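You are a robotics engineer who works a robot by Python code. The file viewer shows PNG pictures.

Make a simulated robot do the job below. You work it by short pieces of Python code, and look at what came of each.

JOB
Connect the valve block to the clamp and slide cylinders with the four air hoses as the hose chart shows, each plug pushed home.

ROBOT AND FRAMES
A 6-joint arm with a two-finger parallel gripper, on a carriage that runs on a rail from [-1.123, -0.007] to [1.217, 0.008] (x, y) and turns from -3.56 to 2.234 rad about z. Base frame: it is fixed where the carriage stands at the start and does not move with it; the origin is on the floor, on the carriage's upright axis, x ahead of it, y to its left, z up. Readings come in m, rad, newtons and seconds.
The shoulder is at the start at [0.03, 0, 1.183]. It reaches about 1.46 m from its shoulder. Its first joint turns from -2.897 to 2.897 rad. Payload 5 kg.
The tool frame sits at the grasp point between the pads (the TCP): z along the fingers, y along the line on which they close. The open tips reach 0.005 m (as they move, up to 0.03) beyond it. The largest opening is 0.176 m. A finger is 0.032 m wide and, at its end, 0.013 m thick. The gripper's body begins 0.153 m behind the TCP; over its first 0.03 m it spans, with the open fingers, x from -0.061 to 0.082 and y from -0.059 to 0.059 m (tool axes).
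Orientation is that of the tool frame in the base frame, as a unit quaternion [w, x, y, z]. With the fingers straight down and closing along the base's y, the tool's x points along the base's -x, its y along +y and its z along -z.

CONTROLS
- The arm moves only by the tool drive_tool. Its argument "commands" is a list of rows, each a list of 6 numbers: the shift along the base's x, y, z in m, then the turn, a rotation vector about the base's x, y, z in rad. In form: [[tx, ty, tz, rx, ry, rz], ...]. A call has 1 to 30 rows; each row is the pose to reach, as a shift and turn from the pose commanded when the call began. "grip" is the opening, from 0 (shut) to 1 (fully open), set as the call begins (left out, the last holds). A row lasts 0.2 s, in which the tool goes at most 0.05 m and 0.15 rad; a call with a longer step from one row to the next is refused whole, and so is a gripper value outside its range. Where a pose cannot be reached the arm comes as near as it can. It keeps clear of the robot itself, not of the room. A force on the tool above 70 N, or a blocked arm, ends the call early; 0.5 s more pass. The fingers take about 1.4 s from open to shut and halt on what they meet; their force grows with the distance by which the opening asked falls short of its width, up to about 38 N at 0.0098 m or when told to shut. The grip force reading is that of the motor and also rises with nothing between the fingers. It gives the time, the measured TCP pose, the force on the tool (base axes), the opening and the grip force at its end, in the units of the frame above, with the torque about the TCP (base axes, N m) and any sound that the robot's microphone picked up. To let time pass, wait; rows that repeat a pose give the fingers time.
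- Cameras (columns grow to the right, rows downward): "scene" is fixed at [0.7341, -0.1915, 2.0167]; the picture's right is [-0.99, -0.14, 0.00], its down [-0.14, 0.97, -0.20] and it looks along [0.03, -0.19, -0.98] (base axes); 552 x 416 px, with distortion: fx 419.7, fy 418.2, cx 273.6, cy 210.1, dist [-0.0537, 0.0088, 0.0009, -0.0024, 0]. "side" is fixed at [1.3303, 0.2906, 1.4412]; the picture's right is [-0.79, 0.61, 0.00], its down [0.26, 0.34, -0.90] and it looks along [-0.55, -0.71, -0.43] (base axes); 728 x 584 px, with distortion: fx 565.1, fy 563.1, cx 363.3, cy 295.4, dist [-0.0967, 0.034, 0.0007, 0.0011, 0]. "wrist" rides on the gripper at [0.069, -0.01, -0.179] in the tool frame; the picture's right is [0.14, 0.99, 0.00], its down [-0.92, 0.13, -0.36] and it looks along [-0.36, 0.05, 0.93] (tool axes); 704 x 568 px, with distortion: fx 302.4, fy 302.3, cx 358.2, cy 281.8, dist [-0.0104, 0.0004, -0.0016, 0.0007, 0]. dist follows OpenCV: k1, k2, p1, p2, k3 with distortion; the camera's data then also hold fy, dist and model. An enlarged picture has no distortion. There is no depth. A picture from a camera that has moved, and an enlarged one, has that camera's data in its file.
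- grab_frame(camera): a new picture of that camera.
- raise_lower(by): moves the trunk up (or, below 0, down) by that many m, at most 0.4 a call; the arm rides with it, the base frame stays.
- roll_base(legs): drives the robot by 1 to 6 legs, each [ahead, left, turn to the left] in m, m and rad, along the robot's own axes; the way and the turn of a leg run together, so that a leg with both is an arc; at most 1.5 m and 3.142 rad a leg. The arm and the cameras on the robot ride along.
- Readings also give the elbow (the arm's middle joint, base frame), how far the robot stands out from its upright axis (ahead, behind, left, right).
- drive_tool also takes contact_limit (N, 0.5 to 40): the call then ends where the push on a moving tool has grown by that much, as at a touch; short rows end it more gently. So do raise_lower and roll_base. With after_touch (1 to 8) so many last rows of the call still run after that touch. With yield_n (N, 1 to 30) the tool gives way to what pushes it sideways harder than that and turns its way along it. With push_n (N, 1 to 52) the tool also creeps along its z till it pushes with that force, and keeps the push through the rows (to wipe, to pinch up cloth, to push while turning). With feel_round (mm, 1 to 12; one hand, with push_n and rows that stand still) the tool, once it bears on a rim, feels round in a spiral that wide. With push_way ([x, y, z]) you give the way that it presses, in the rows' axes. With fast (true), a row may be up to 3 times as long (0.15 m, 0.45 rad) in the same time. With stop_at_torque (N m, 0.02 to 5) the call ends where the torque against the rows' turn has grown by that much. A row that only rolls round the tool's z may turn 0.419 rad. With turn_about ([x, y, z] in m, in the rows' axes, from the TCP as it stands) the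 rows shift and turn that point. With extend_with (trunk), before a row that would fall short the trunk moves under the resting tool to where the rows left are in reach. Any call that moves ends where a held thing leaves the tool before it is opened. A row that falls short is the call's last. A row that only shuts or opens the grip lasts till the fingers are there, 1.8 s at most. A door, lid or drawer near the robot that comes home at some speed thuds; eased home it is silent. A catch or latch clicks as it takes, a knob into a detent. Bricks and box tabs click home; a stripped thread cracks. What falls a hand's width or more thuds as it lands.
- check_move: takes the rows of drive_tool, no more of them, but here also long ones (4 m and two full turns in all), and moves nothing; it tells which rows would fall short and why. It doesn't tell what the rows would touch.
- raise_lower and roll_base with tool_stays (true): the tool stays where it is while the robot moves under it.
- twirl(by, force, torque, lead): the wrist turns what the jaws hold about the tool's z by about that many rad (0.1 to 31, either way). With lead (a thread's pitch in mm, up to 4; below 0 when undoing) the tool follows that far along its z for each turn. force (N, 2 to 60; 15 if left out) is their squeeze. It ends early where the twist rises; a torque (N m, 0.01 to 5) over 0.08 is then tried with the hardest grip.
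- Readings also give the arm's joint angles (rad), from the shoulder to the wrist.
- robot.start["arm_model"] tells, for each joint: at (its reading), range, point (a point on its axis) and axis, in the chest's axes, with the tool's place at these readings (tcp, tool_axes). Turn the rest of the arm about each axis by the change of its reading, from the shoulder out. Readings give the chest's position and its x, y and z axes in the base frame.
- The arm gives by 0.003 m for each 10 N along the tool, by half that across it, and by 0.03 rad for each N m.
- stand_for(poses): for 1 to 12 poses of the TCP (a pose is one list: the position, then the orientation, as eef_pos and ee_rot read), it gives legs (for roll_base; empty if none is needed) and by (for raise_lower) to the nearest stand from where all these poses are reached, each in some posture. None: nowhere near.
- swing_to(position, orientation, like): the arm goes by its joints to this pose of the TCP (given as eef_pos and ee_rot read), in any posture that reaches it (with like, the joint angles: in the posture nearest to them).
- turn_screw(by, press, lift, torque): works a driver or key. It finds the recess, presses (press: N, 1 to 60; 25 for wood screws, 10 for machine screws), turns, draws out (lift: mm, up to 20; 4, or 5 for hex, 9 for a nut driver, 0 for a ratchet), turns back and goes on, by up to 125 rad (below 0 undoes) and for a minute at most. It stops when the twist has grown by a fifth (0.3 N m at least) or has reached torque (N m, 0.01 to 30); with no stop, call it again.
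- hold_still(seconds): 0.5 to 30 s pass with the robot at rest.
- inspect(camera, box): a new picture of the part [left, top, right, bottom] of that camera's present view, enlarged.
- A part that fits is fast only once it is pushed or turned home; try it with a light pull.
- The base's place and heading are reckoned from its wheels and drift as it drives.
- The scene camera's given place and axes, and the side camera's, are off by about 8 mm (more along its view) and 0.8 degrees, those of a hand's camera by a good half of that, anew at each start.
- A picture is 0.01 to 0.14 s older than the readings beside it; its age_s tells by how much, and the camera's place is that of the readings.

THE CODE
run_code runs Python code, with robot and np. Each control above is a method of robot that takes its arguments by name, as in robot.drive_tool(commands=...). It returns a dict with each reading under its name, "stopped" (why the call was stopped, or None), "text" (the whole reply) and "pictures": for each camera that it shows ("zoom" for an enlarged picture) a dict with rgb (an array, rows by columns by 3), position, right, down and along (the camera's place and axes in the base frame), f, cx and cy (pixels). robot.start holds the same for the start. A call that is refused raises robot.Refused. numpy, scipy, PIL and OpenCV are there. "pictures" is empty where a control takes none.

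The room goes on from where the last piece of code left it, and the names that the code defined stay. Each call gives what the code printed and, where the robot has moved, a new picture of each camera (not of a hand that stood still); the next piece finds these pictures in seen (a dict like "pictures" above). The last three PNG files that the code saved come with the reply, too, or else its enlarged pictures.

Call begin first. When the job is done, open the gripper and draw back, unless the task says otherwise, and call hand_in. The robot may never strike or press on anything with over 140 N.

Request:
begin()

```text
The code runs in /workdir/runs/start0.
time_s: 0.0
eef_pos: [0.7516, -0.2262, 1.1686]
ee_rot: [-0.001, 0.0, 1.0, 0.0]
ft_force: [0.4, -0.4, 0.1]
moment: [0.03, -0.03, 0.0]
width: 0.1756
grasp_force: 0.1
joint angles: [0.305, 0.489, 0.0, 1.693, 0.0, 0.958, -0.305]
elbow: [0.3561, -0.1042, 1.7319]
trunk travel left (down, up): [-0.15, 0.2]
robot x, y, heading: [0.0003, 0.001, -0.004]
stands out: [1.448, 1.353, 0.346, 0.347]
chest position: [-0.0003, -0.0004, 1.1815]
chest axes: [[1.0, 0.0, 0.0], [0.0, 1.0, 0.0], [0.0, 0.0, 1.0]]
at 0 s; pictures: scene, wrist, side
```

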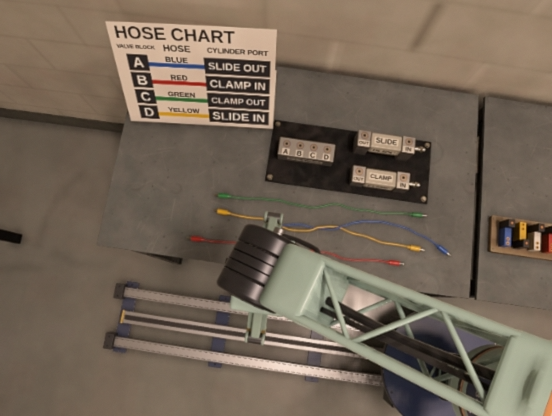

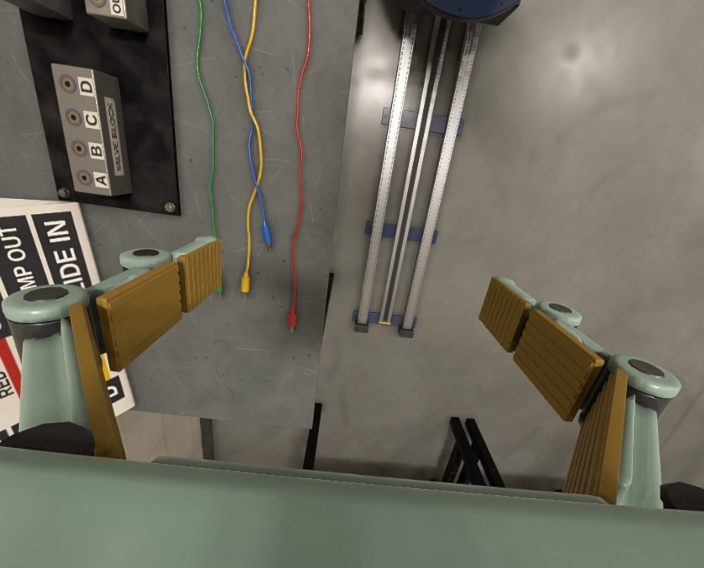

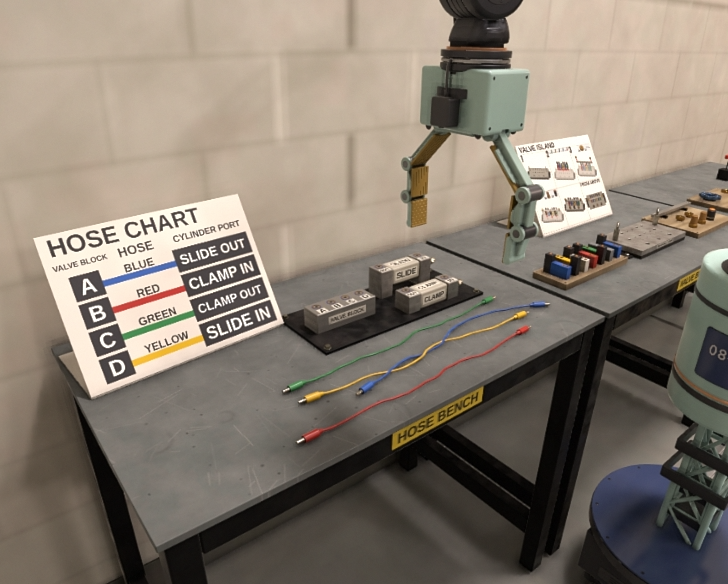

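```python
print(robot.start.keys())
for k,v in robot.start.items():
    if k!='pictures': print(k, v)
for c,p in robot.start['pictures'].items():
    print(c,{k:(v if k!='rgb' else v.shape) for k,v in p.items()})
r=robot.inspect(camera='scene', box=[260,110,450,215])
r=robot.inspect(camera='side', box=[270,230,560,460])
r=robot.inspect(camera='side', box=[20,180,300,410])
```

```text
dict_keys(['stopped', 'text', 'time_s', 'eef_pos', 'ee_rot', 'ft_force', 'moment', 'width', 'grasp_force', 'joint angles', 'elbow', 'trunk travel left (down, up)', 'robot x, y, heading', 'stands out', 'chest position', 'chest axes', 'pictures', 'arm_model'])
stopped None
text time_s: 0.0
eef_pos: [0.7516, -0.2262, 1.1686]
ee_rot: [-0.001, 0.0, 1.0, 0.0]
ft_force: [0.4, -0.4, 0.1]
moment: [0.03, -0.03, 0.0]
width: 0.1756
grasp_force: 0.1
joint angles: [0.305, 0.489, 0.0, 1.693, 0.0, 0.958, -0.305]
elbow: [0.3561, -0.1042, 1.7319]
trunk travel left (down, up): [-0.15, 0.2]
robot x, y, heading: [0.0003, 0.001, -0.004]
stands out: [1.448, 1.353, 0.346, 0.347]
chest position: [-0.0003, -0.0004, 1.1815]
chest axes: [[1.0, 0.0, 0.0], [0.0, 1.0, 0.0], [0.0, 0.0, 1.0]]
time_s 0.0
eef_pos [0.7516, -0.2262, 1.1686]
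ee_rot [-0.001, 0.0, 1.0, 0.0]
ft_force [0.4, -0.4, 0.1]
moment [0.03, -0.03, 0.0]
width 0.1756
grasp_force 0.1
joint angles [0.305, 0.489, 0.0, 1.693, 0.0, 0.958, -0.305]
elbow [0.3561, -0.1042, 1.7319]
trunk travel left (down, up) [-0.15, 0.2]
robot x, y, heading [0.0003, 0.001, -0.004]
stands out [1.448, 1.353, 0.346, 0.347]
chest position [-0.0003, -0.0004, 1.1815]
chest axes [[1.0, 0.0, 0.0], [0.0, 1.0, 0.0], [0.0, 0.0, 1.0]]
arm_model {'at': [0.30508, 0.48956, 0.0, 1.69349, 0.0, 0.95853, -0.30508], 'range': [[-2.86234, 2.86234], [-1.46608, 2.05949], [0.0, 0.0], [0.03491, 2.56563], [-2.86234, 2.86234], [-2.00713, 2.00713], [-3.00197, 3.00197]], 'point': [[0.03, 0.0, -0.178], [0.03, 0.0, 0.0], [0.1174, -0.0275, 0.172], [0.3593, -0.1037, 0.5521], [0.5014, -0.1484, 0.5025], [0.7511, -0.2271, 0.3186], [0.7511, -0.2271, 0.2486]], 'axis': [[0.0, 0.0, -1.0], [0.3003, 0.9538, 0.0], [0.0, 0.0, 0.0], [0.3003, 0.9538, 0.0], [0.7806, -0.2458, -0.5747], [0.3003, 0.9538, -0.0001], [0.0, -0.0001, -1.0]], 'slides': [False, False, False, False, False, False, False], 'tcp': [0.7511, -0.2271, -0.0144], 'tool_axes': [[-1.0, 0.0, 0.0], [0.0, 1.0, -0.0001], [0.0, -0.0001, -1.0]]}
scene {'position': array([ 0.7341, -0.1915,  2.0167]), 'right': array([-0.9905, -0.1377,  0.    ]), 'down': array([-0.1351,  0.9713, -0.1955]), 'along': array([ 0.0269, -0.1937, -0.9807]), 'f': 419.7, 'cx': 273.6, 'cy': 210.1, 'fy': 418.2, 'dist': array([-0.0537,  0.0088,  0.0009, -0.0024,  0.    ]), 'model': 'radial', 'age_s': 0.091, 'rgb': (416, 552, 3)}
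wrist {'position': array([ 0.6832, -0.2374,  1.3488]), 'right': array([-1.368e-01,  9.906e-01,  5.000e-04]), 'down': array([0.9233, 0.1272, 0.3624]), 'along': array([ 0.3589,  0.05  , -0.932 ]), 'f': 302.4, 'cx': 358.2, 'cy': 281.8, 'fy': 302.3, 'dist': array([-0.0104,  0.0004, -0.0016,  0.0007,  0.    ]), 'model': 'radial', 'age_s': 0.099, 'rgb': (568, 704, 3)}
side {'position': array([1.3303, 0.2906, 1.4412]), 'right': array([-0.7899,  0.6133,  0.    ]), 'down': array([ 0.2648,  0.341 , -0.902 ]), 'along': array([-0.5532, -0.7124, -0.4317]), 'f': 565.1, 'cx': 363.3, 'cy': 295.4, 'fy': 563.1, 'dist': array([-0.0967,  0.034 ,  0.0007,  0.0011,  0.    ]), 'model': 'radial', 'age_s': 0.075, 'rgb': (584, 728, 3)}
at 0 s; pictures: 002_zoom.png, 003_zoom.png, 004_zoom.png
```

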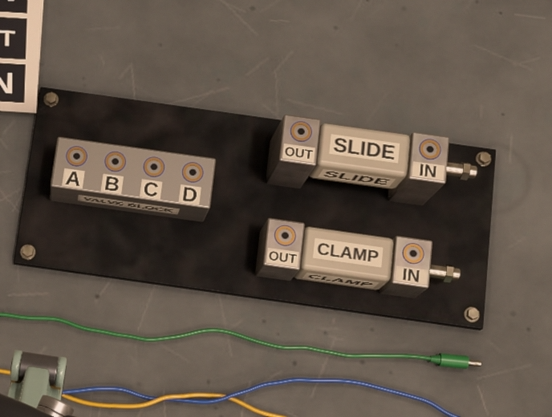

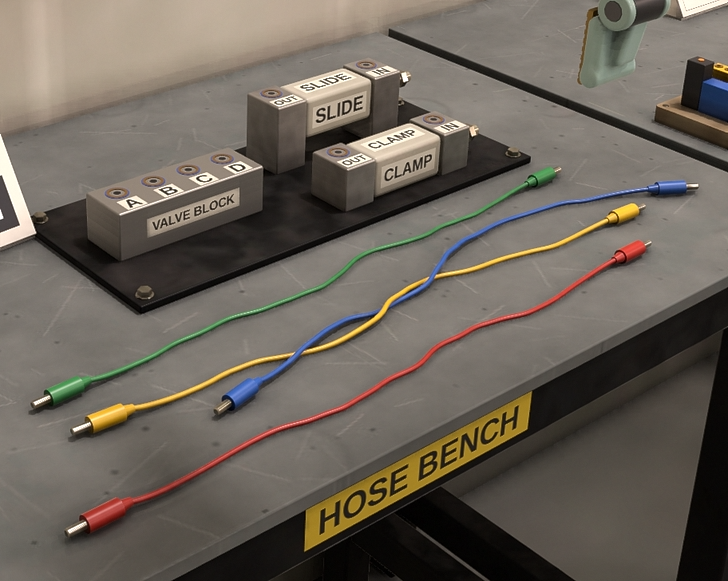

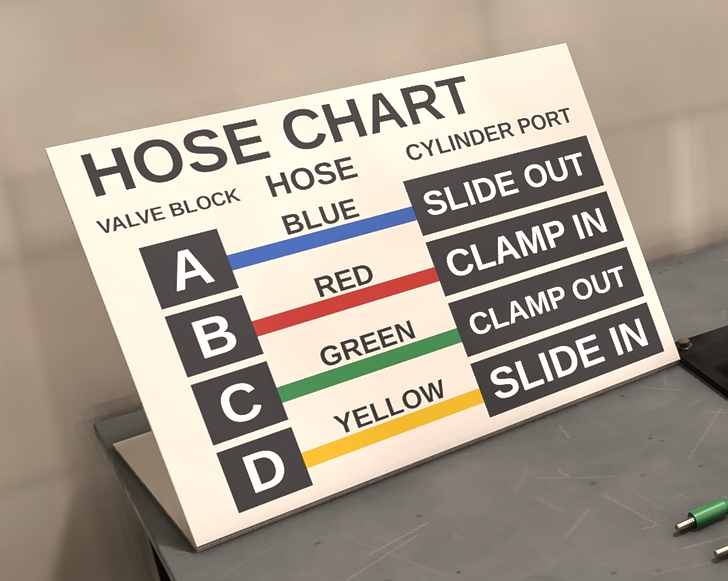

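```python
import cv2, time
from scipy.spatial.transform import Rotation as Rot
from scipy.optimize import least_squares
from PIL import Image
np.set_printoptions(precision=4, suppress=True, linewidth=160)
def camR(p): 
    R=np.array([p['right'],p['down'],p['along']]).T
    u,s,vt=np.linalg.svd(R); return u@vt
def Kof(p): return np.array([[p['f'],0,p['cx']],[0,p.get('fy',p['f']),p['cy']],[0,0,1.]])
def distof(p): return np.array(p.get('dist',np.zeros(5)),float)
def ray(p,uv):
    x=cv2.undistortPoints(np.array(uv,float).reshape(1,1,2),Kof(p),distof(p)).ravel()
    d=camR(p)@np.array([x[0],x[1],1.]); return np.array(p['position'],float), d/np.linalg.norm(d)
def proj(p,X):
    X=np.atleast_2d(np.array(X,float)); Xc=(X-p['position'])@camR(p)
    return cv2.projectPoints(Xc,np.zeros(3),np.zeros(3),Kof(p),distof(p))[0].reshape(-1,2)
def onz(p,uv,z):
    o,d=ray(p,uv); return o+d*(z-o[2])/d[2]
def tri(obs):
    A=np.zeros((3,3));b=np.zeros(3);rs=[]
    for p,uv in obs:
        o,d=ray(p,uv);M=np.eye(3)-np.outer(d,d);A+=M;b+=M@o;rs.append((o,M))
    X=np.linalg.solve(A,b); return X,[round(float(np.linalg.norm(M@(X-o))),4) for o,M in rs]
zs=robot.inspect(camera='scene', box=[260,110,450,215])['pictures']['zoom']
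zd=robot.inspect(camera='side', box=[270,230,560,460])['pictures']['zoom']
print({k:v for k,v in zs.items() if k!='rgb'})
pts={'A':((76,155),(117,192)),'B':((115,161),(153,181)),'C':((153,166),(188,170)),'D':((192,172),(222,159)),
'SO':((301,131),(271,92)),'SI':((429,148),(365,65)),'CO':((284,235),(338,152)),'CI':((413,252),(432,119)),'gtip':((481,364),(560,169)),'bolt':((27,251),(144,291))}
for k,(a,b) in pts.items(): print(k,*tri([(zs,a),(zd,b)]))
```

```text
{'position': array([ 0.7341, -0.1915,  2.0167]), 'right': array([-0.9905, -0.1377,  0.    ]), 'down': array([-0.1351,  0.9713, -0.1955]), 'along': array([ 0.0269, -0.1937, -0.9807]), 'f': 1201.1, 'cx': 38.7, 'cy': 347.5, 'age_s': 0.091}
A [ 0.7564 -0.6061  0.9076] [0.002, 0.002]
B [ 0.7185 -0.6061  0.9064] [0.0026, 0.0026]
C [ 0.6811 -0.6062  0.9059] [0.0025, 0.0025]
D [ 0.6431 -0.6058  0.9057] [0.003, 0.003]
SO [ 0.5473 -0.6527  0.9305] [0.004, 0.004]
SI [ 0.4242 -0.654   0.9279] [0.0046, 0.0046]
CO [ 0.5483 -0.5557  0.904 ] [0.0035, 0.0035]
CI [ 0.4245 -0.5574  0.9027] [0.0049, 0.0049]
gtip [ 0.3372 -0.4678  0.8581] [0.0052, 0.0052]
bolt [ 0.7922 -0.5155  0.8658] [0.0021, 0.0021]
at 0 s; pictures: 005_zoom.png, 006_zoom.png
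```

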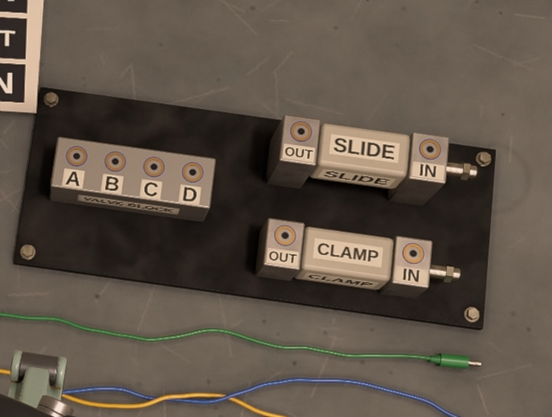

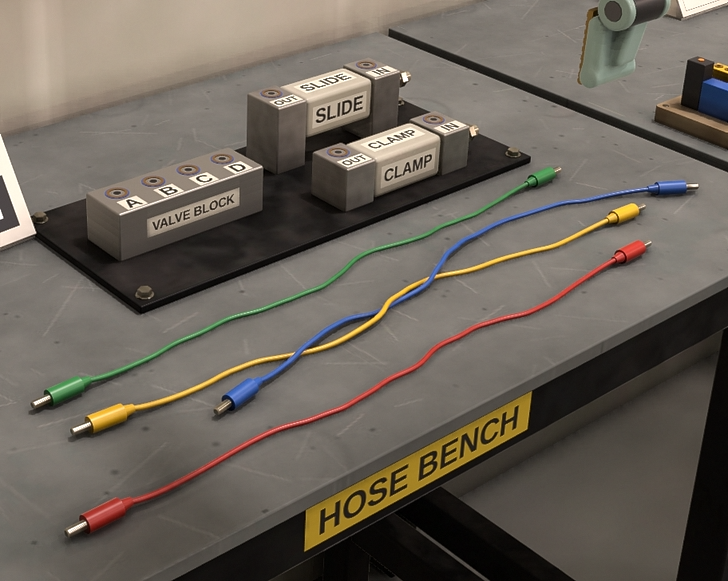

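```python
S0=robot.start['pictures']
for a,b in [((106,21),(34,238)),((277,30),(238,195)),((274,128),(283,323)),((130,121),(92,398))]:
    print('chart',*tri([(S0['scene'],a),(S0['side'],b)]))
for n,uv in [('front-left',(160,551)),('front-right',(605,316)),('back-left',(51,347))]:
    print(n,onz(S0['side'],uv,0.85))
for n,uv in [('g+',(31,405)),('y+',(72,431)),('b+',(215,411)),('r+',(67,533)),('g-',(560,169)),('b-',(699,186)),('y-',(645,207)),('r-',(651,243))]:
    print(n,onz(zd,uv,0.857))
last=robot.start
def q2R(q): return Rot.from_quat([q[1],q[2],q[3],q[0]]).as_matrix()
def R2q(R):
    q=Rot.from_matrix(R).as_quat(); return [float(q[3]),float(q[0]),float(q[1]),float(q[2])]
def pose(r=None):
    r=r or last; return np.array(r['eef_pos'],float), q2R(r['ee_rot'])
def brief(r):
    print('t',r['time_s'],'pos',r['eef_pos'],'q',r['ee_rot'],'F',r['ft_force'],'M',r['moment'],'w',r['width'],'gf',r['grasp_force'],'J',r['joint angles'],'stop',r['stopped'])
def drive(rows,quiet=False,**kw):
    global last
    r=robot.drive_tool(commands=[[float(x) for x in row] for row in rows],**kw); last=r
    if not quiet: brief(r)
    extra=[l for l in r['text'].split('\n') if not any(l.startswith(k) for k in ['time_s','eef_pos','ee_rot','ft_force','moment','width','grasp_force','joint angles','elbow','trunk','robot x','stands out','chest','at '])]
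    if extra: print('  >>',extra)
    return r
def rows_to(p,R=None,step=0.03,astep=0.1):
    p0,R0=pose(); d=np.array(p)-p0
    rv=np.zeros(3) if R is None else Rot.from_matrix(R@R0.T).as_rotvec()
    n=max(1,int(np.ceil(max(np.linalg.norm(d)/step,np.linalg.norm(rv)/astep))))
    return [np.r_[d*(i+1)/n,rv*(i+1)/n] for i in range(n)]
def goto(p,R=None,step=0.03,astep=0.1,quiet=False,**kw):
    rows=rows_to(p,R,step,astep)
    while len(rows)>30:
        r=drive(rows[:len(rows)//2 if len(rows)<=60 else 30],quiet=True,**kw)
        if r['stopped']: brief(r); return r
        rows=rows_to(p,R,step,astep)
    return drive(rows,quiet=quiet,**kw)
def chk(p,R=None):
    rows=rows_to(p,R,0.08,0.2)
    r=robot.check_move(commands=[[float(x) for x in row] for row in rows]); print(r['text']); return r
r=robot.inspect(camera='side', box=[370,315,480,390])
r=robot.inspect(camera='side', box=[275,370,385,455])
r=robot.inspect(camera='side', box=[395,160,545,280])
```

```text
chart [ 1.2295 -0.782   1.1184] [0.0002, 0.0002]
chart [ 0.8133 -0.8163  1.1129] [0.0016, 0.0016]
chart [ 0.8019 -0.6689  0.8553] [0.0041, 0.0041]
chart [ 1.2207 -0.627   0.863 ] [0.0012, 0.0012]
front-left [ 1.2362 -0.25    0.85  ]
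front-right [ 0.2034 -0.2601  0.85  ]
back-left [ 1.2409 -0.8877  0.85  ]
g+ [ 0.9387 -0.4486  0.857 ]
y+ [ 0.9319 -0.4045  0.857 ]
b+ [ 0.8395 -0.3624  0.857 ]
r+ [ 0.9904 -0.3163  0.857 ]
g- [ 0.3389 -0.4731  0.857 ]
b- [ 0.2645 -0.3688  0.857 ]
y- [ 0.3399 -0.3729  0.857 ]
r- [ 0.3918 -0.3271  0.857 ]
at 0 s; pictures: 007_zoom.png, 008_zoom.png, 009_zoom.png
```

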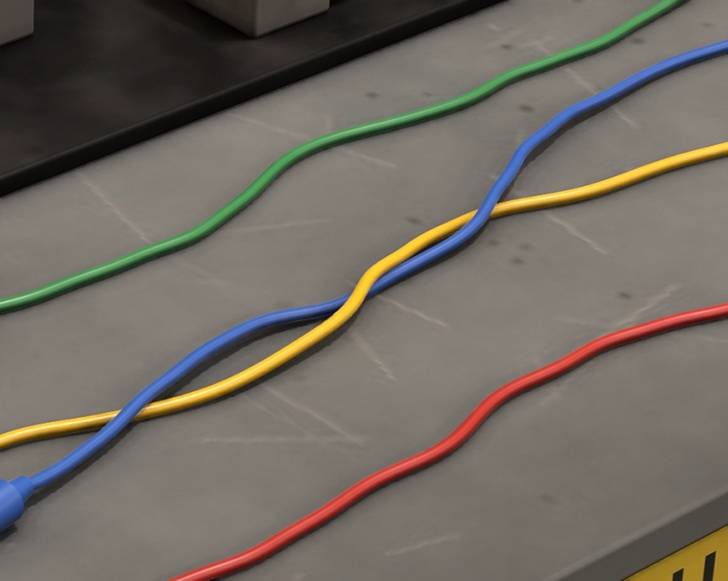

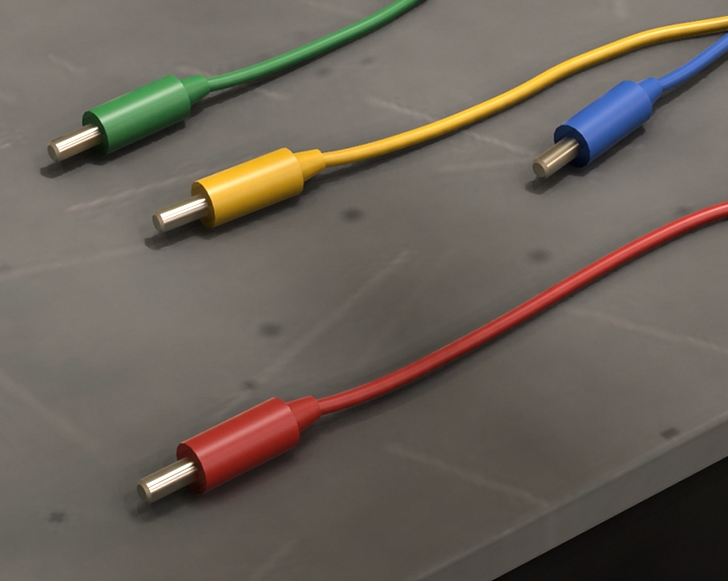

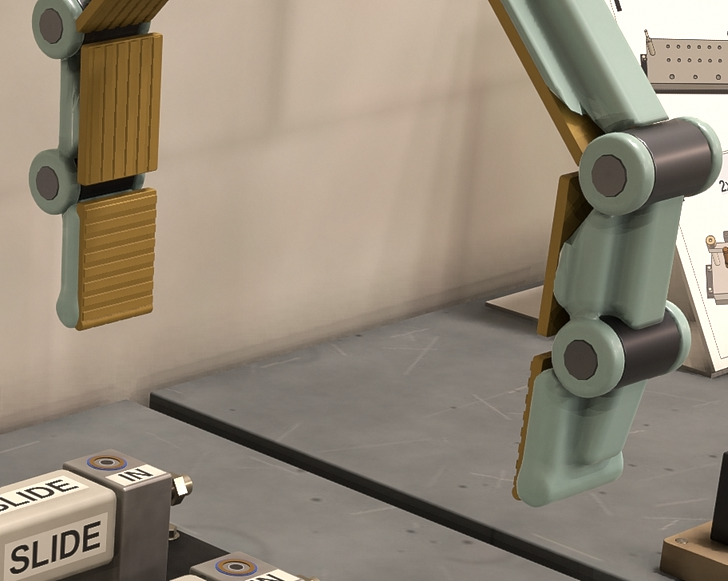

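```python
Rdown=np.array([[-1,0,0],[0,1,0],[0,0,-1.]])
def Rz(a): return Rot.from_rotvec([0,0,a]).as_matrix()
def Ry(a): return Rot.from_rotvec([0,a,0]).as_matrix()
def Rx(a): return Rot.from_rotvec([a,0,0]).as_matrix()
views=[]
def snap(tag=None):
    global last
    r=robot.grab_frame(camera='wrist'); p=r['pictures']['wrist']
    return p
r=goto([0.66,-0.52,1.06],Rdown)
p=robot.grab_frame(camera='wrist'); print(p['text']); views.append((p['pictures']['wrist'],pose()))
```

```text
t 2.7 pos [0.6594, -0.5215, 1.0594] q [0.0, 0.0, 1.0, 0.005] F [-0.6, -0.4, -0.3] M [-0.01, -0.03, -0.01] w 0.1756 gf 0.0 J [0.695, 0.663, 0.0, 1.623, 0.01, 0.862, -0.702] stop None
  >> ["joints allow a turn about the tool's z of: [3.665, -2.269]"]
taken
at 3 s; pictures: scene, wrist, side
```

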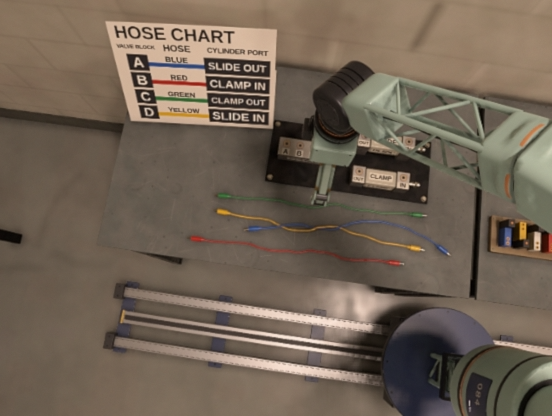

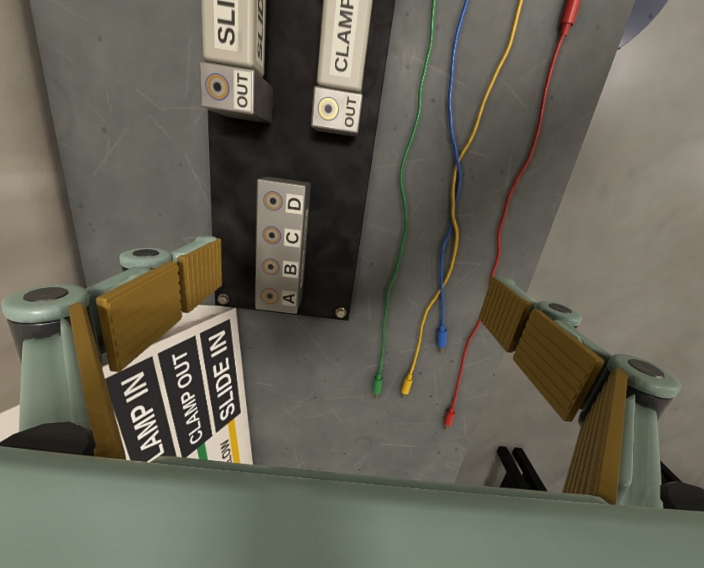

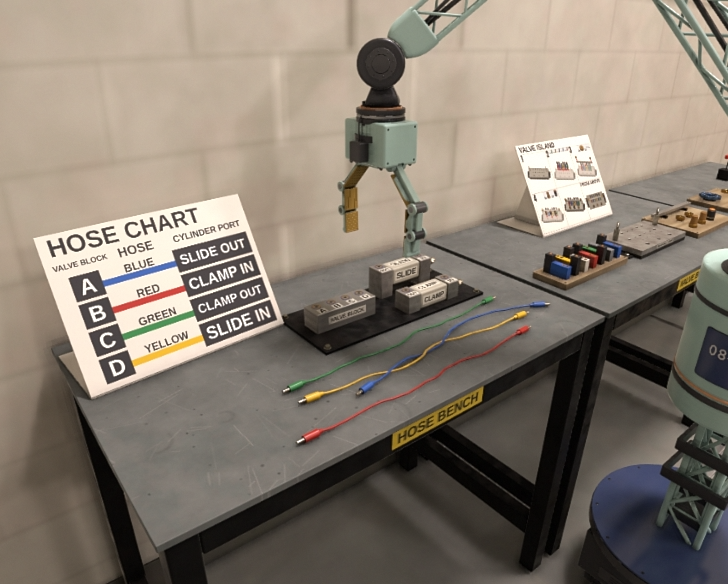

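```python
P={'A':[0.7564,-0.6061,0.9076],'B':[0.7185,-0.6061,0.9064],'C':[0.6811,-0.6062,0.9059],'D':[0.6431,-0.6058,0.9057],
'SO':[0.5473,-0.6527,0.9305],'SI':[0.4242,-0.654,0.9279],'CO':[0.5483,-0.5557,0.904],'CI':[0.4245,-0.5574,0.9027]}
P={k:np.array(v) for k,v in P.items()}
print(p.keys(), p['pictures']['wrist'].keys())
w=views[0][0]
for k in P: print(k,proj(w,P[k]))
z=robot.inspect(camera='wrist',box=[215,180,335,315]); print(z['text'], z['pictures']['zoom']['rgb'].shape)
z=robot.inspect(camera='wrist',box=[195,55,365,140]); print(z['text'], z['pictures']['zoom']['rgb'].shape)
```

```text
dict_keys(['stopped', 'text', 'taken', 'pictures']) dict_keys(['position', 'right', 'down', 'along', 'f', 'cx', 'cy', 'fy', 'dist', 'model', 'age_s', 'rgb'])
A [[277.3404 300.2069]]
B [[278.9425 270.4995]]
C [[280.4327 239.1417]]
D [[282.4963 204.815 ]]
SO [[228.366   90.7094]]
SI [[226.7648 -96.6767]]
CO [[339.0585 113.7182]]
CI [[354.5211 -50.5696]]
4.21 times; it has an f, cx and cy of its own (570, 704, 3)
4.11 times; it has an f, cx and cy of its own (570, 704, 3)
at 3 s; pictures: 013_zoom.png, 014_zoom.png
```

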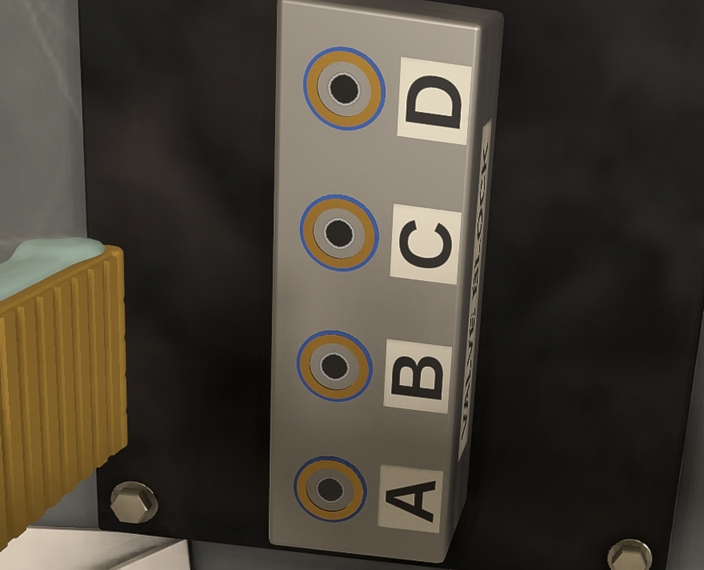

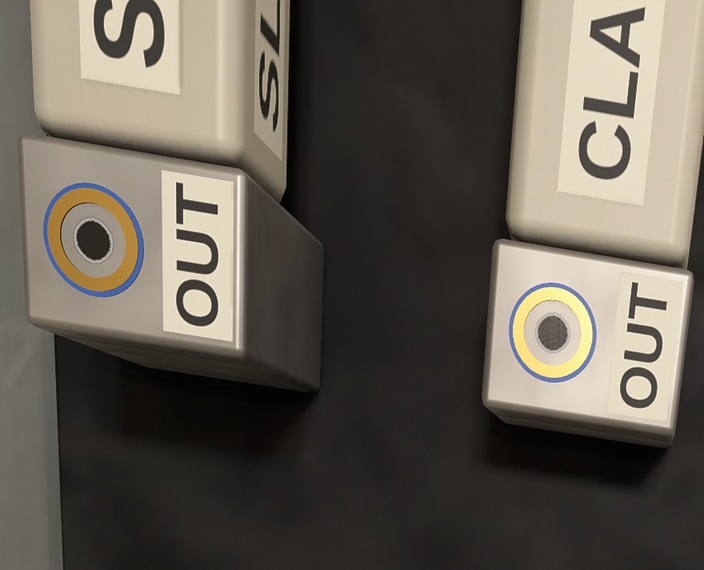

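```python
SZ={'wrist':(704,568),'scene':(552,416),'side':(728,584)}
def zoom_at(cam,uv,mag=6):
    W,H=SZ[cam]; w=W/mag;h=H/mag
    l=int(round(np.clip(uv[0]-w/2,0,W-w-1)));t=int(round(np.clip(uv[1]-h/2,0,H-h-1)))
    return robot.inspect(camera=cam,box=[l,t,int(l+np.ceil(w)),int(t+np.ceil(h))])['pictures']['zoom']
def rays(p,uvs):
    x=cv2.undistortPoints(np.array(uvs,float).reshape(-1,1,2),Kof(p),distof(p)).reshape(-1,2)
    d=np.c_[x,np.ones(len(x))]@camR(p).T; return d/np.linalg.norm(d,axis=1)[:,None]
def ring(p,X,tol=0.028):
    im=p['rgb'].astype(float); b=im[...,2]-0.5*(im[...,0]+im[...,1])
    m=(b>18)&(im[...,2]>im[...,0]+25)
    ys,xs=np.nonzero(m)
    if len(xs)<30: return None
    d=rays(p,np.c_[xs,ys]); o=np.array(p['position']); Q=(o+d*((X[2]-o[2])/d[:,2])[:,None])[:,:2]
    k=np.linalg.norm(Q-X[:2],axis=1)<tol; Q=Q[k]
    if len(Q)<30: return None
    best=None
    g=np.arange(-0.017,0.0171,0.001)
    Qs=Q[::max(1,len(Q)//600)]
    for dx in g:
        for dy in g:
            c=X[:2]+[dx,dy]; rr=np.linalg.norm(Qs-c,axis=1); s=(np.abs(rr-0.0101)<0.0013).sum()
            if best is None or s>best[0]: best=(s,c)
    c=best[1]; r0=0.0101
    for it in range(3):
        rr=np.linalg.norm(Q-c,axis=1); q=Q[np.abs(rr-r0)<0.0016]
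        if len(q)<20: return None
        s=least_squares(lambda v:np.linalg.norm(q-v[:2],axis=1)-v[2],np.r_[c,r0]); c=s.x[:2]; r0=s.x[2]
    ang=np.arctan2(*(q-c).T[::-1]); cov=len(set(((ang+np.pi)/(2*np.pi)*24).astype(int)))/24
    return np.r_[c,X[2]],r0,cov
obs=[]  # cam, picture pose, port, uv
def survey(cam='wrist',names=None,store=True):
    w=robot.grab_frame(camera=cam)['pictures'][cam]; W,H=SZ[cam]; out={}
    for k in names or P:
        Xc=(P[k]-w['position'])@camR(w)
        if Xc[2]<0.05: continue
        uv=proj(w,P[k])[0]
        if not(25<uv[0]<W-25 and 25<uv[1]<H-25): continue
        mag=float(np.clip(H/(w['f']*0.075/Xc[2]),2,6))
        z=zoom_at(cam,uv,mag); f=ring(z,P[k])
        if f and f[2]>0.85:
            zz={a:b for a,b in z.items() if a!='rgb'}
            if store: obs.append((cam,zz,k,proj(z,f[0])[0],pose()))
            out[k]=f; print(' ',k,f[0],round(f[1],4),f[2],end=';')
    print(); return out
t0=time.time(); survey(); print(time.time()-t0)
goto([0.50,-0.58,1.05],Rdown); survey()
```

```text
A [ 0.7522 -0.6155  0.9076] 0.0099 1.0;  B [ 0.7154 -0.6159  0.9064] 0.01 1.0;  C [ 0.678  -0.6161  0.9059] 0.01 1.0;  D [ 0.6405 -0.6162  0.9057] 0.01 1.0;  SO [ 0.5456 -0.6625  0.9305] 0.01 1.0;  CO [ 0.5455 -0.5667  0.904 ] 0.01 1.0;
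9.440524339675903
t 4.4 pos [0.4996, -0.58, 1.0509] q [0.004, -0.001, 1.0, -0.003] F [0.4, 0.7, 0.2] M [-0.02, 0.0, 0.04] w 0.1756 gf 0.0 J [0.892, 0.578, 0.0, 1.826, 0.005, 0.728, -0.897] stop None
  >> ["joints allow a turn about the tool's z of: [3.84, -2.094]"]
  A [ 0.7471 -0.6158  0.9076] 0.0098 1.0;  B [ 0.7113 -0.616   0.9064] 0.0099 1.0;  C [ 0.6748 -0.6161  0.9059] 0.0099 1.0;  D [ 0.6379 -0.6162  0.9057] 0.0099 1.0;  SO [ 0.5438 -0.6621  0.9305] 0.0099 1.0;  SI [ 0.4222 -0.6631  0.9279] 0.01 1.0;  CO [ 0.5437 -0.5672  0.904 ] 0.0099 1.0;  CI [ 0.422  -0.5672  0.9027] 0.0099 1.0;
at 4 s; pictures: scene, wrist, side, 029_zoom.png, 030_zoom.png, 031_zoom.png
```

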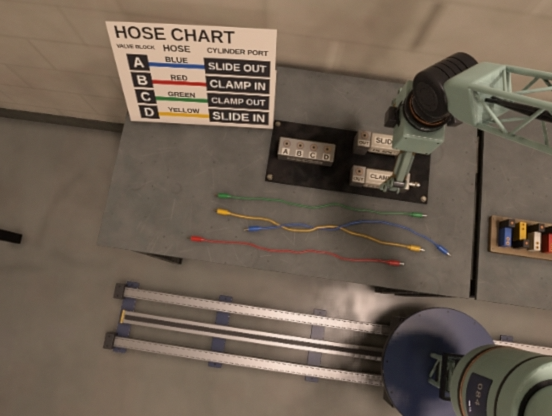

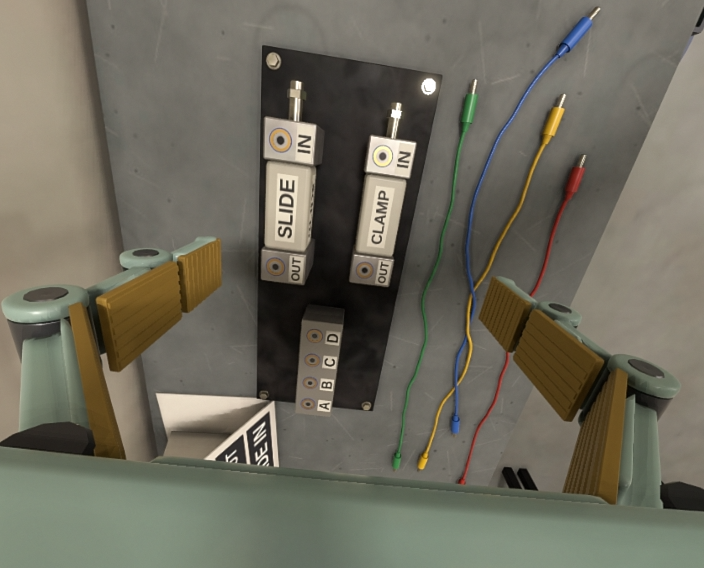

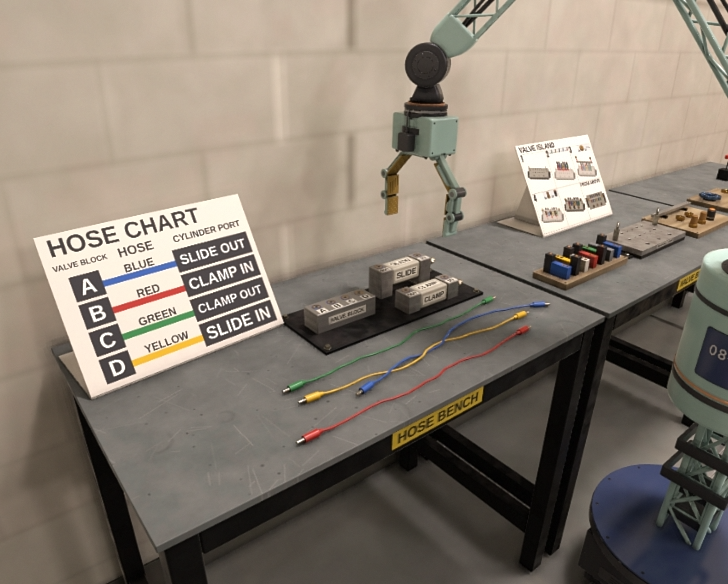

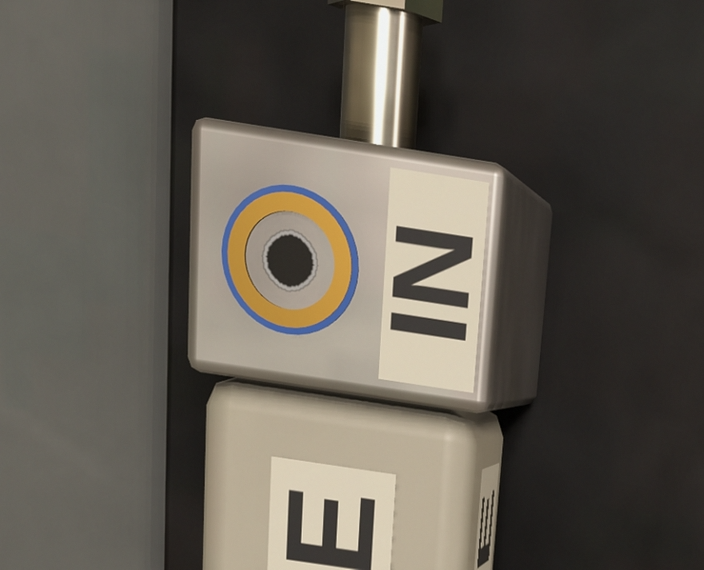

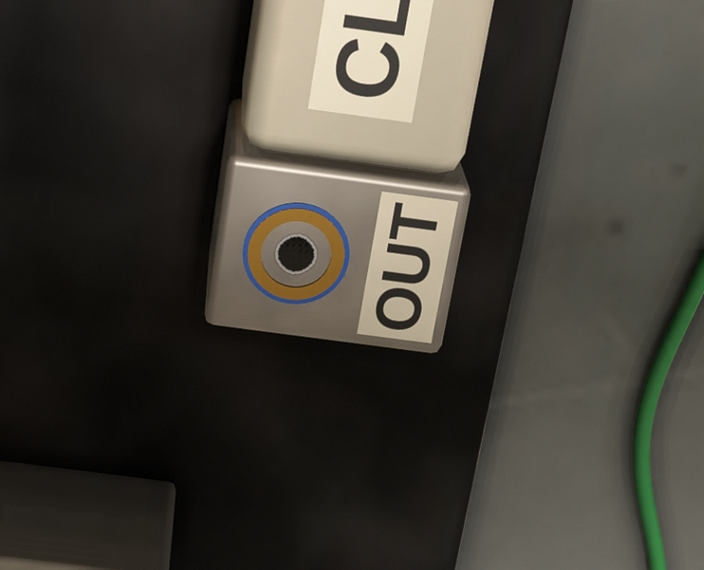

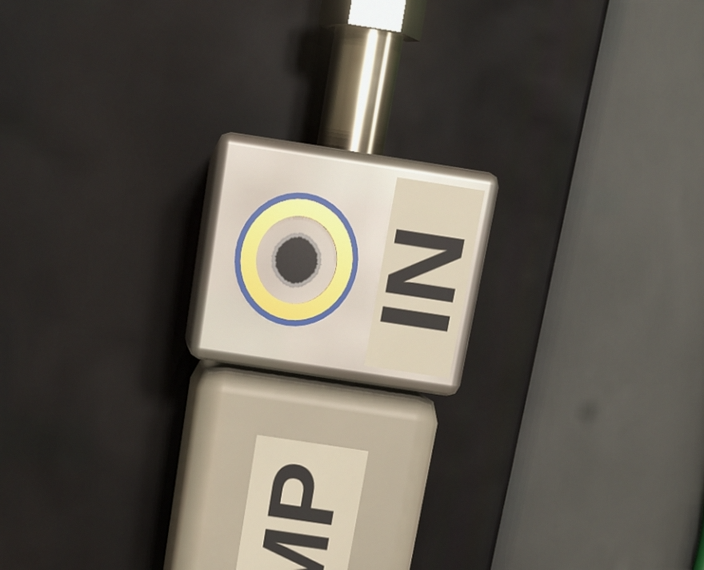

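```python
def RT(psi,th): return Rz(np.radians(psi))@Ry(np.radians(th))@Rdown
for k in P: P[k]=P[k]+[-0.003,-0.01,0.0]
chk([0.52,-0.58,1.06],RT(-90,0))
goto([0.52,-0.58,1.06],RT(-90,0)); survey()
chk([0.50,-0.56,1.03],RT(-90,-40))
goto([0.50,-0.56,1.03],RT(-90,-40)); survey()
```

```text
every row is in reach
t 8.1 pos [0.5191, -0.5792, 1.0606] q [-0.003, 0.708, 0.706, 0.001] F [-0.8, -0.5, 1.2] M [-0.01, 0.03, 0.03] w 0.1756 gf 0.1 J [0.869, 0.59, 0.0, 1.775, 0.0, 0.782, 0.703] stop None
  >> ["joints allow a turn about the tool's z of: [2.269, -3.665]"]
  A [ 0.7455 -0.6137  0.9076] 0.0098 1.0;  C [ 0.6727 -0.6141  0.9059] 0.0099 1.0;  D [ 0.6357 -0.6142  0.9057] 0.0099 1.0;  SO [ 0.5416 -0.6598  0.9305] 0.0098 1.0;  SI [ 0.4193 -0.6612  0.9279] 0.01 1.0;  CO [ 0.5418 -0.5651  0.904 ] 0.0099 1.0;  CI [ 0.4193 -0.5651  0.9027] 0.01 1.0;
every row is in reach
t 10.3 pos [0.4999, -0.5608, 1.0297] q [0.242, 0.665, 0.665, -0.24] F [0.0, -1.0, 0.2] M [0.0, -0.04, 0.07] w 0.1756 gf 0.1 J [0.637, 0.553, 0.0, 2.236, -1.752, 0.546, 2.583] stop None
  >> ["joints allow a turn about the tool's z of: [0.349, -5.585]"]
  A [ 0.7475 -0.6161  0.9076] 0.0099 1.0;  B [ 0.7117 -0.6173  0.9064] 0.0099 1.0;  C [ 0.6748 -0.6178  0.9059] 0.0099 1.0;  D [ 0.6376 -0.618   0.9057] 0.01 1.0;  SO [ 0.5426 -0.6626  0.9305] 0.0099 1.0;  SI [ 0.4201 -0.6663  0.9279] 0.0101 1.0;  CO [ 0.5432 -0.5686  0.904 ] 0.0099 1.0;  CI [ 0.4203 -0.5696  0.9027] 0.01 1.0;
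at 10 s; pictures: scene, wrist, side, 052_zoom.png, 053_zoom.png, 054_zoom.png
```

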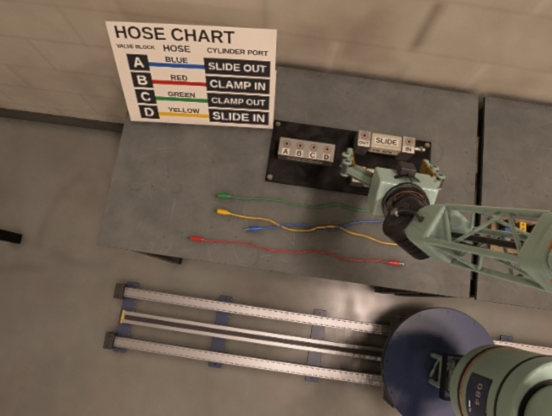

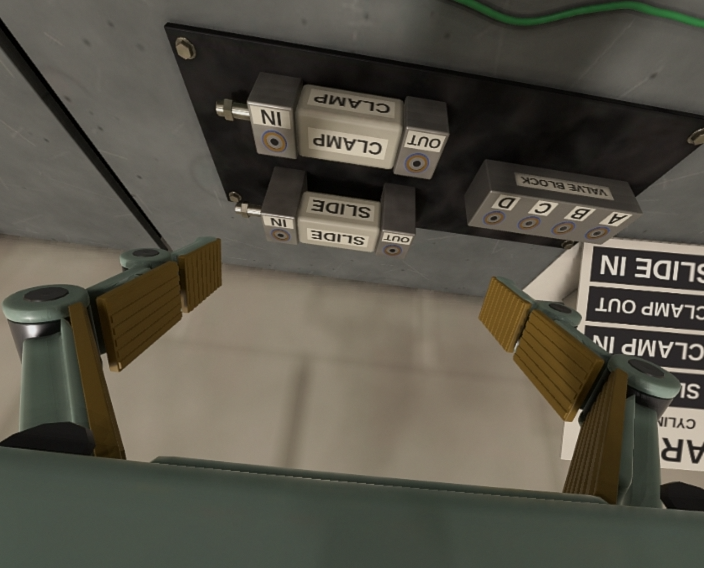

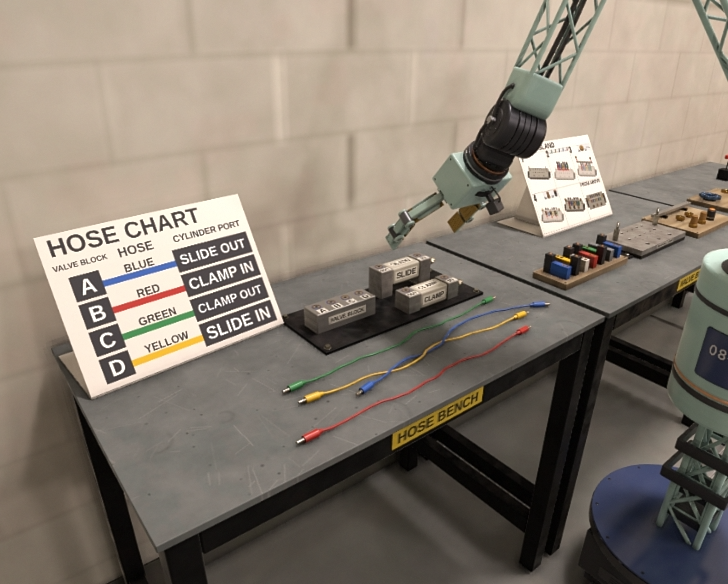

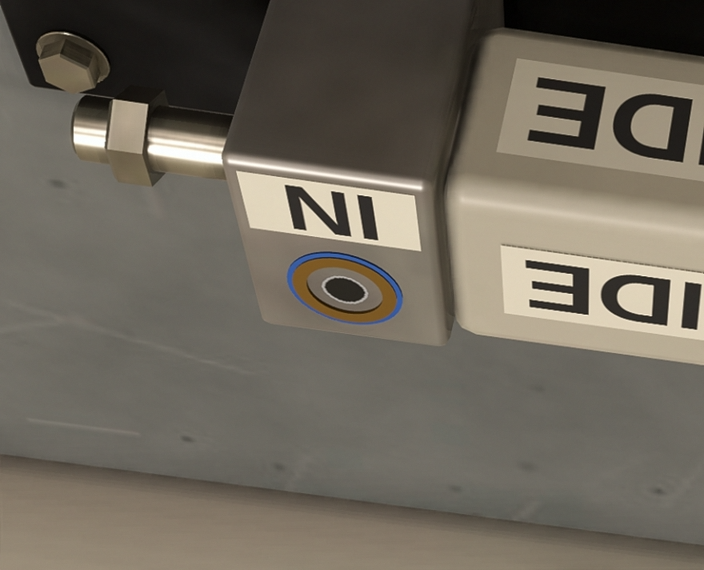

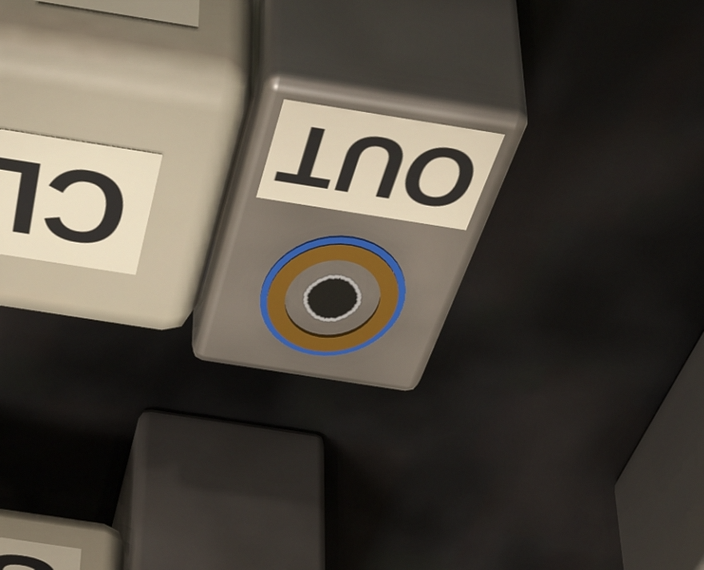

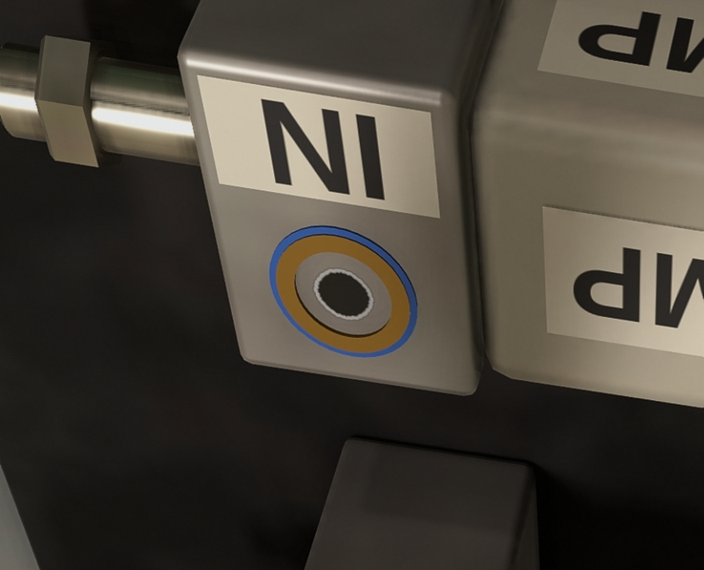

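```python
AM=robot.start['arm_model']; JR=np.array(AM['range']); JI=[0,1,3,4,5,6]
def fk(q,chest=None):
    chest=np.array(last['chest position'] if chest is None else chest)
    R=np.eye(3);t=np.zeros(3)
    for i in JI:
        a=np.array(AM['axis'][i]);a=a/np.linalg.norm(a);pt=np.array(AM['point'][i])
        Ri=Rot.from_rotvec(a*(q[i]-AM['at'][i])).as_matrix()
        t=t+R@(pt-Ri@pt);R=R@Ri
    return chest+t+R@np.array(AM['tcp']), R@np.array(AM['tool_axes']).T
def ik(p,R,q0,chest=None):
    q=np.array(q0,float)
    def f(x):
        qq=q.copy();qq[JI]=x;pp,RR=fk(qq,chest)
        return np.r_[pp-p,0.3*Rot.from_matrix(RR@R.T).as_rotvec()]
    s=least_squares(f,q[JI],method='lm');q[JI]=s.x
    return q,np.linalg.norm(s.fun)
print(fk(last['joint angles']),pose())
q0=last['joint angles']
for nm,pp,R in [('A front',[0.75,-0.616,0.935],RT(-90,-45)),('D front',[0.638,-0.616,0.935],RT(-90,-45)),('CI front',[0.42,-0.567,0.935],RT(-90,-45)),('SI front',[0.42,-0.663,0.96],RT(-90,-45)),('SO front',[0.543,-0.663,0.96],RT(-90,-45)),
   ('pick+',[0.91,-0.45,0.88],RT(-180,45)),('pick-',[0.35,-0.45,0.88],RT(0,45)),('pick-b',[0.28,-0.39,0.88],RT(-35,45))]:
    print(nm)
    seen_=[]
    for j5 in (-2,0,2):
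      for j6 in (-1,1):
        for j7 in (-2,0,2):
            q,e=ik(np.array(pp),R,[0.6,0.6,0,2,j5,j6,j7]); q[[4,5,6]]=(q[[4,5,6]]+np.pi)%(2*np.pi)-np.pi
            if e<1e-4 and 0<q[3]<3 and not any(np.allclose(q,s,atol=0.01) for s in seen_): seen_.append(q); print('    ',q, ((q>=JR[:,0]-1e-6)&(q<=JR[:,1]+1e-6)).all())
```

```text
(array([ 0.5005, -0.5604,  1.0285]), array([[-0.0024,  1.    ,  0.0041],
       [ 0.7697,  0.0045, -0.6384],
       [-0.6384,  0.0016, -0.7697]])) (array([ 0.4999, -0.5608,  1.0297]), array([[ 0.001 ,  1.    ,  0.0027],
       [ 0.7678,  0.001 , -0.6407],
       [-0.6407,  0.0027, -0.7678]]))
A front
     [ 0.4857  0.8967  0.      1.7083  1.6946 -0.6818 -0.8001] True
     [ 0.4856  0.8967  0.      1.7086 -1.4471  0.6818  2.3418] True
D front
     [ 0.5586  0.8185  0.      1.9519  1.4175 -0.652  -0.5317] True
     [ 0.5585  0.8185  0.      1.9522 -1.7243  0.652   2.6103] True
CI front
     [ 0.7034  0.7197  0.      2.4111  0.8758 -0.7784 -0.0118] True
     [ 0.7035  0.7196  0.      2.4114 -2.266   0.7786  3.13  ] False
SI front
     [ 0.8303  0.6973  0.      2.2671  0.8868 -0.6631 -0.1945] True
     [ 0.8303  0.6973  0.      2.2674 -2.2551  0.6633  2.9474] True
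SO front
     [ 0.694   0.7485  0.      2.0677  1.2143 -0.6188 -0.4374] True
     [ 0.6939  0.7485  0.      2.0681 -1.9276  0.6189  2.7046] True
pick+
     [ 0.6087  0.9439  0.      1.7754 -1.0362 -0.4892 -2.6195] True
     [0.6089 0.944  0.     1.7753 2.105  0.4891 0.5224] True
pick-
     [ 0.6802  0.8956  0.      1.9508  2.5956 -1.028   2.9261] True
     [ 0.68    0.8956  0.      1.9508 -0.5458  1.028  -0.2155] True
pick-b
     [ 0.8694  0.8796  0.      2.0169  2.9285 -1.0238  3.0689] False
     [ 0.8691  0.8797  0.      2.0168 -0.2129  1.0239 -0.0728] True
at 10 s; pictures: none, as the robot has not moved
```

```python
goto([0.64,-0.58,1.0],RT(-90,-40)); survey()
goto([0.58,-0.58,1.05],RT(-90,0),quiet=True)
goto([0.60,-0.58,1.06],RT(-180,0)); survey()
goto([0.56,-0.58,1.03],RT(-180,-25)); survey()
```

```text
t 11.7 pos [0.6424, -0.5801, 1.0012] q [0.239, 0.665, 0.664, -0.245] F [0.3, -0.1, 1.3] M [0.04, -0.08, 0.06] w 0.1756 gf 0.2 J [0.538, 0.705, 0.0, 1.946, -1.433, 0.595, 2.318] stop None
  >> ["joints allow a turn about the tool's z of: [0.698, -5.236]"]
  A [ 0.7498 -0.6144  0.9076] 0.0099 1.0;  B [ 0.7129 -0.6156  0.9064] 0.01 1.0;  C [ 0.6754 -0.616   0.9059] 0.01 1.0;  D [ 0.6377 -0.6162  0.9057] 0.01 1.0;  SO [ 0.5431 -0.6607  0.9305] 0.01 1.0;  CO [ 0.5427 -0.5662  0.904 ] 0.01 1.0;  CI [ 0.4186 -0.5669  0.9027] 0.01 1.0;
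  >> ["joints allow a turn about the tool's z of: [2.269, -3.665]"]
t 17.3 pos [0.6, -0.5801, 1.0617] q [0.0, 1.0, -0.003, 0.001] F [-0.3, 0.9, 0.4] M [0.03, -0.01, 0.0] w 0.1756 gf 0.1 J [0.796, 0.653, 0.0, 1.641, 0.002, 0.846, 2.351] stop None
  >> ["joints allow a turn about the tool's z of: [0.524, -5.236]"]
  A [ 0.7515 -0.6126  0.9076] 0.0099 1.0;  B [ 0.7143 -0.6126  0.9064] 0.0099 1.0;  C [ 0.677  -0.6127  0.9059] 0.0099 1.0;  D [ 0.6396 -0.6126  0.9057] 0.0099 1.0;  SO [ 0.5459 -0.6584  0.9305] 0.0098 1.0;  SI [ 0.4234 -0.6588  0.9279] 0.0099 1.0;  CO [ 0.5454 -0.5634  0.904 ] 0.0099 1.0;  CI [ 0.4232 -0.5633  0.9027] 0.0099 1.0;
t 18.8 pos [0.5605, -0.5811, 1.0275] q [-0.001, 0.977, 0.001, -0.215] F [-0.7, -0.2, -0.1] M [0.01, 0.04, -0.01] w 0.1756 gf 0.1 J [0.716, 0.806, 0.0, 1.47, -0.297, 1.22, 2.576] stop None
  >> ["joints allow a turn about the tool's z of: [0.349, -5.585]"]
  C [ 0.674  -0.6126  0.9059] 0.0099 1.0;  D [ 0.6365 -0.6125  0.9057] 0.0099 1.0;  SO [ 0.5428 -0.6581  0.9305] 0.0099 1.0;  SI [ 0.4187 -0.6586  0.9279] 0.01 1.0;  CO [ 0.542  -0.5628  0.904 ] 0.0099 1.0;  CI [ 0.4189 -0.5625  0.9027] 0.01 1.0;
at 19 s; pictures: scene, wrist, side, 082_zoom.png, 083_zoom.png, 084_zoom.png
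```

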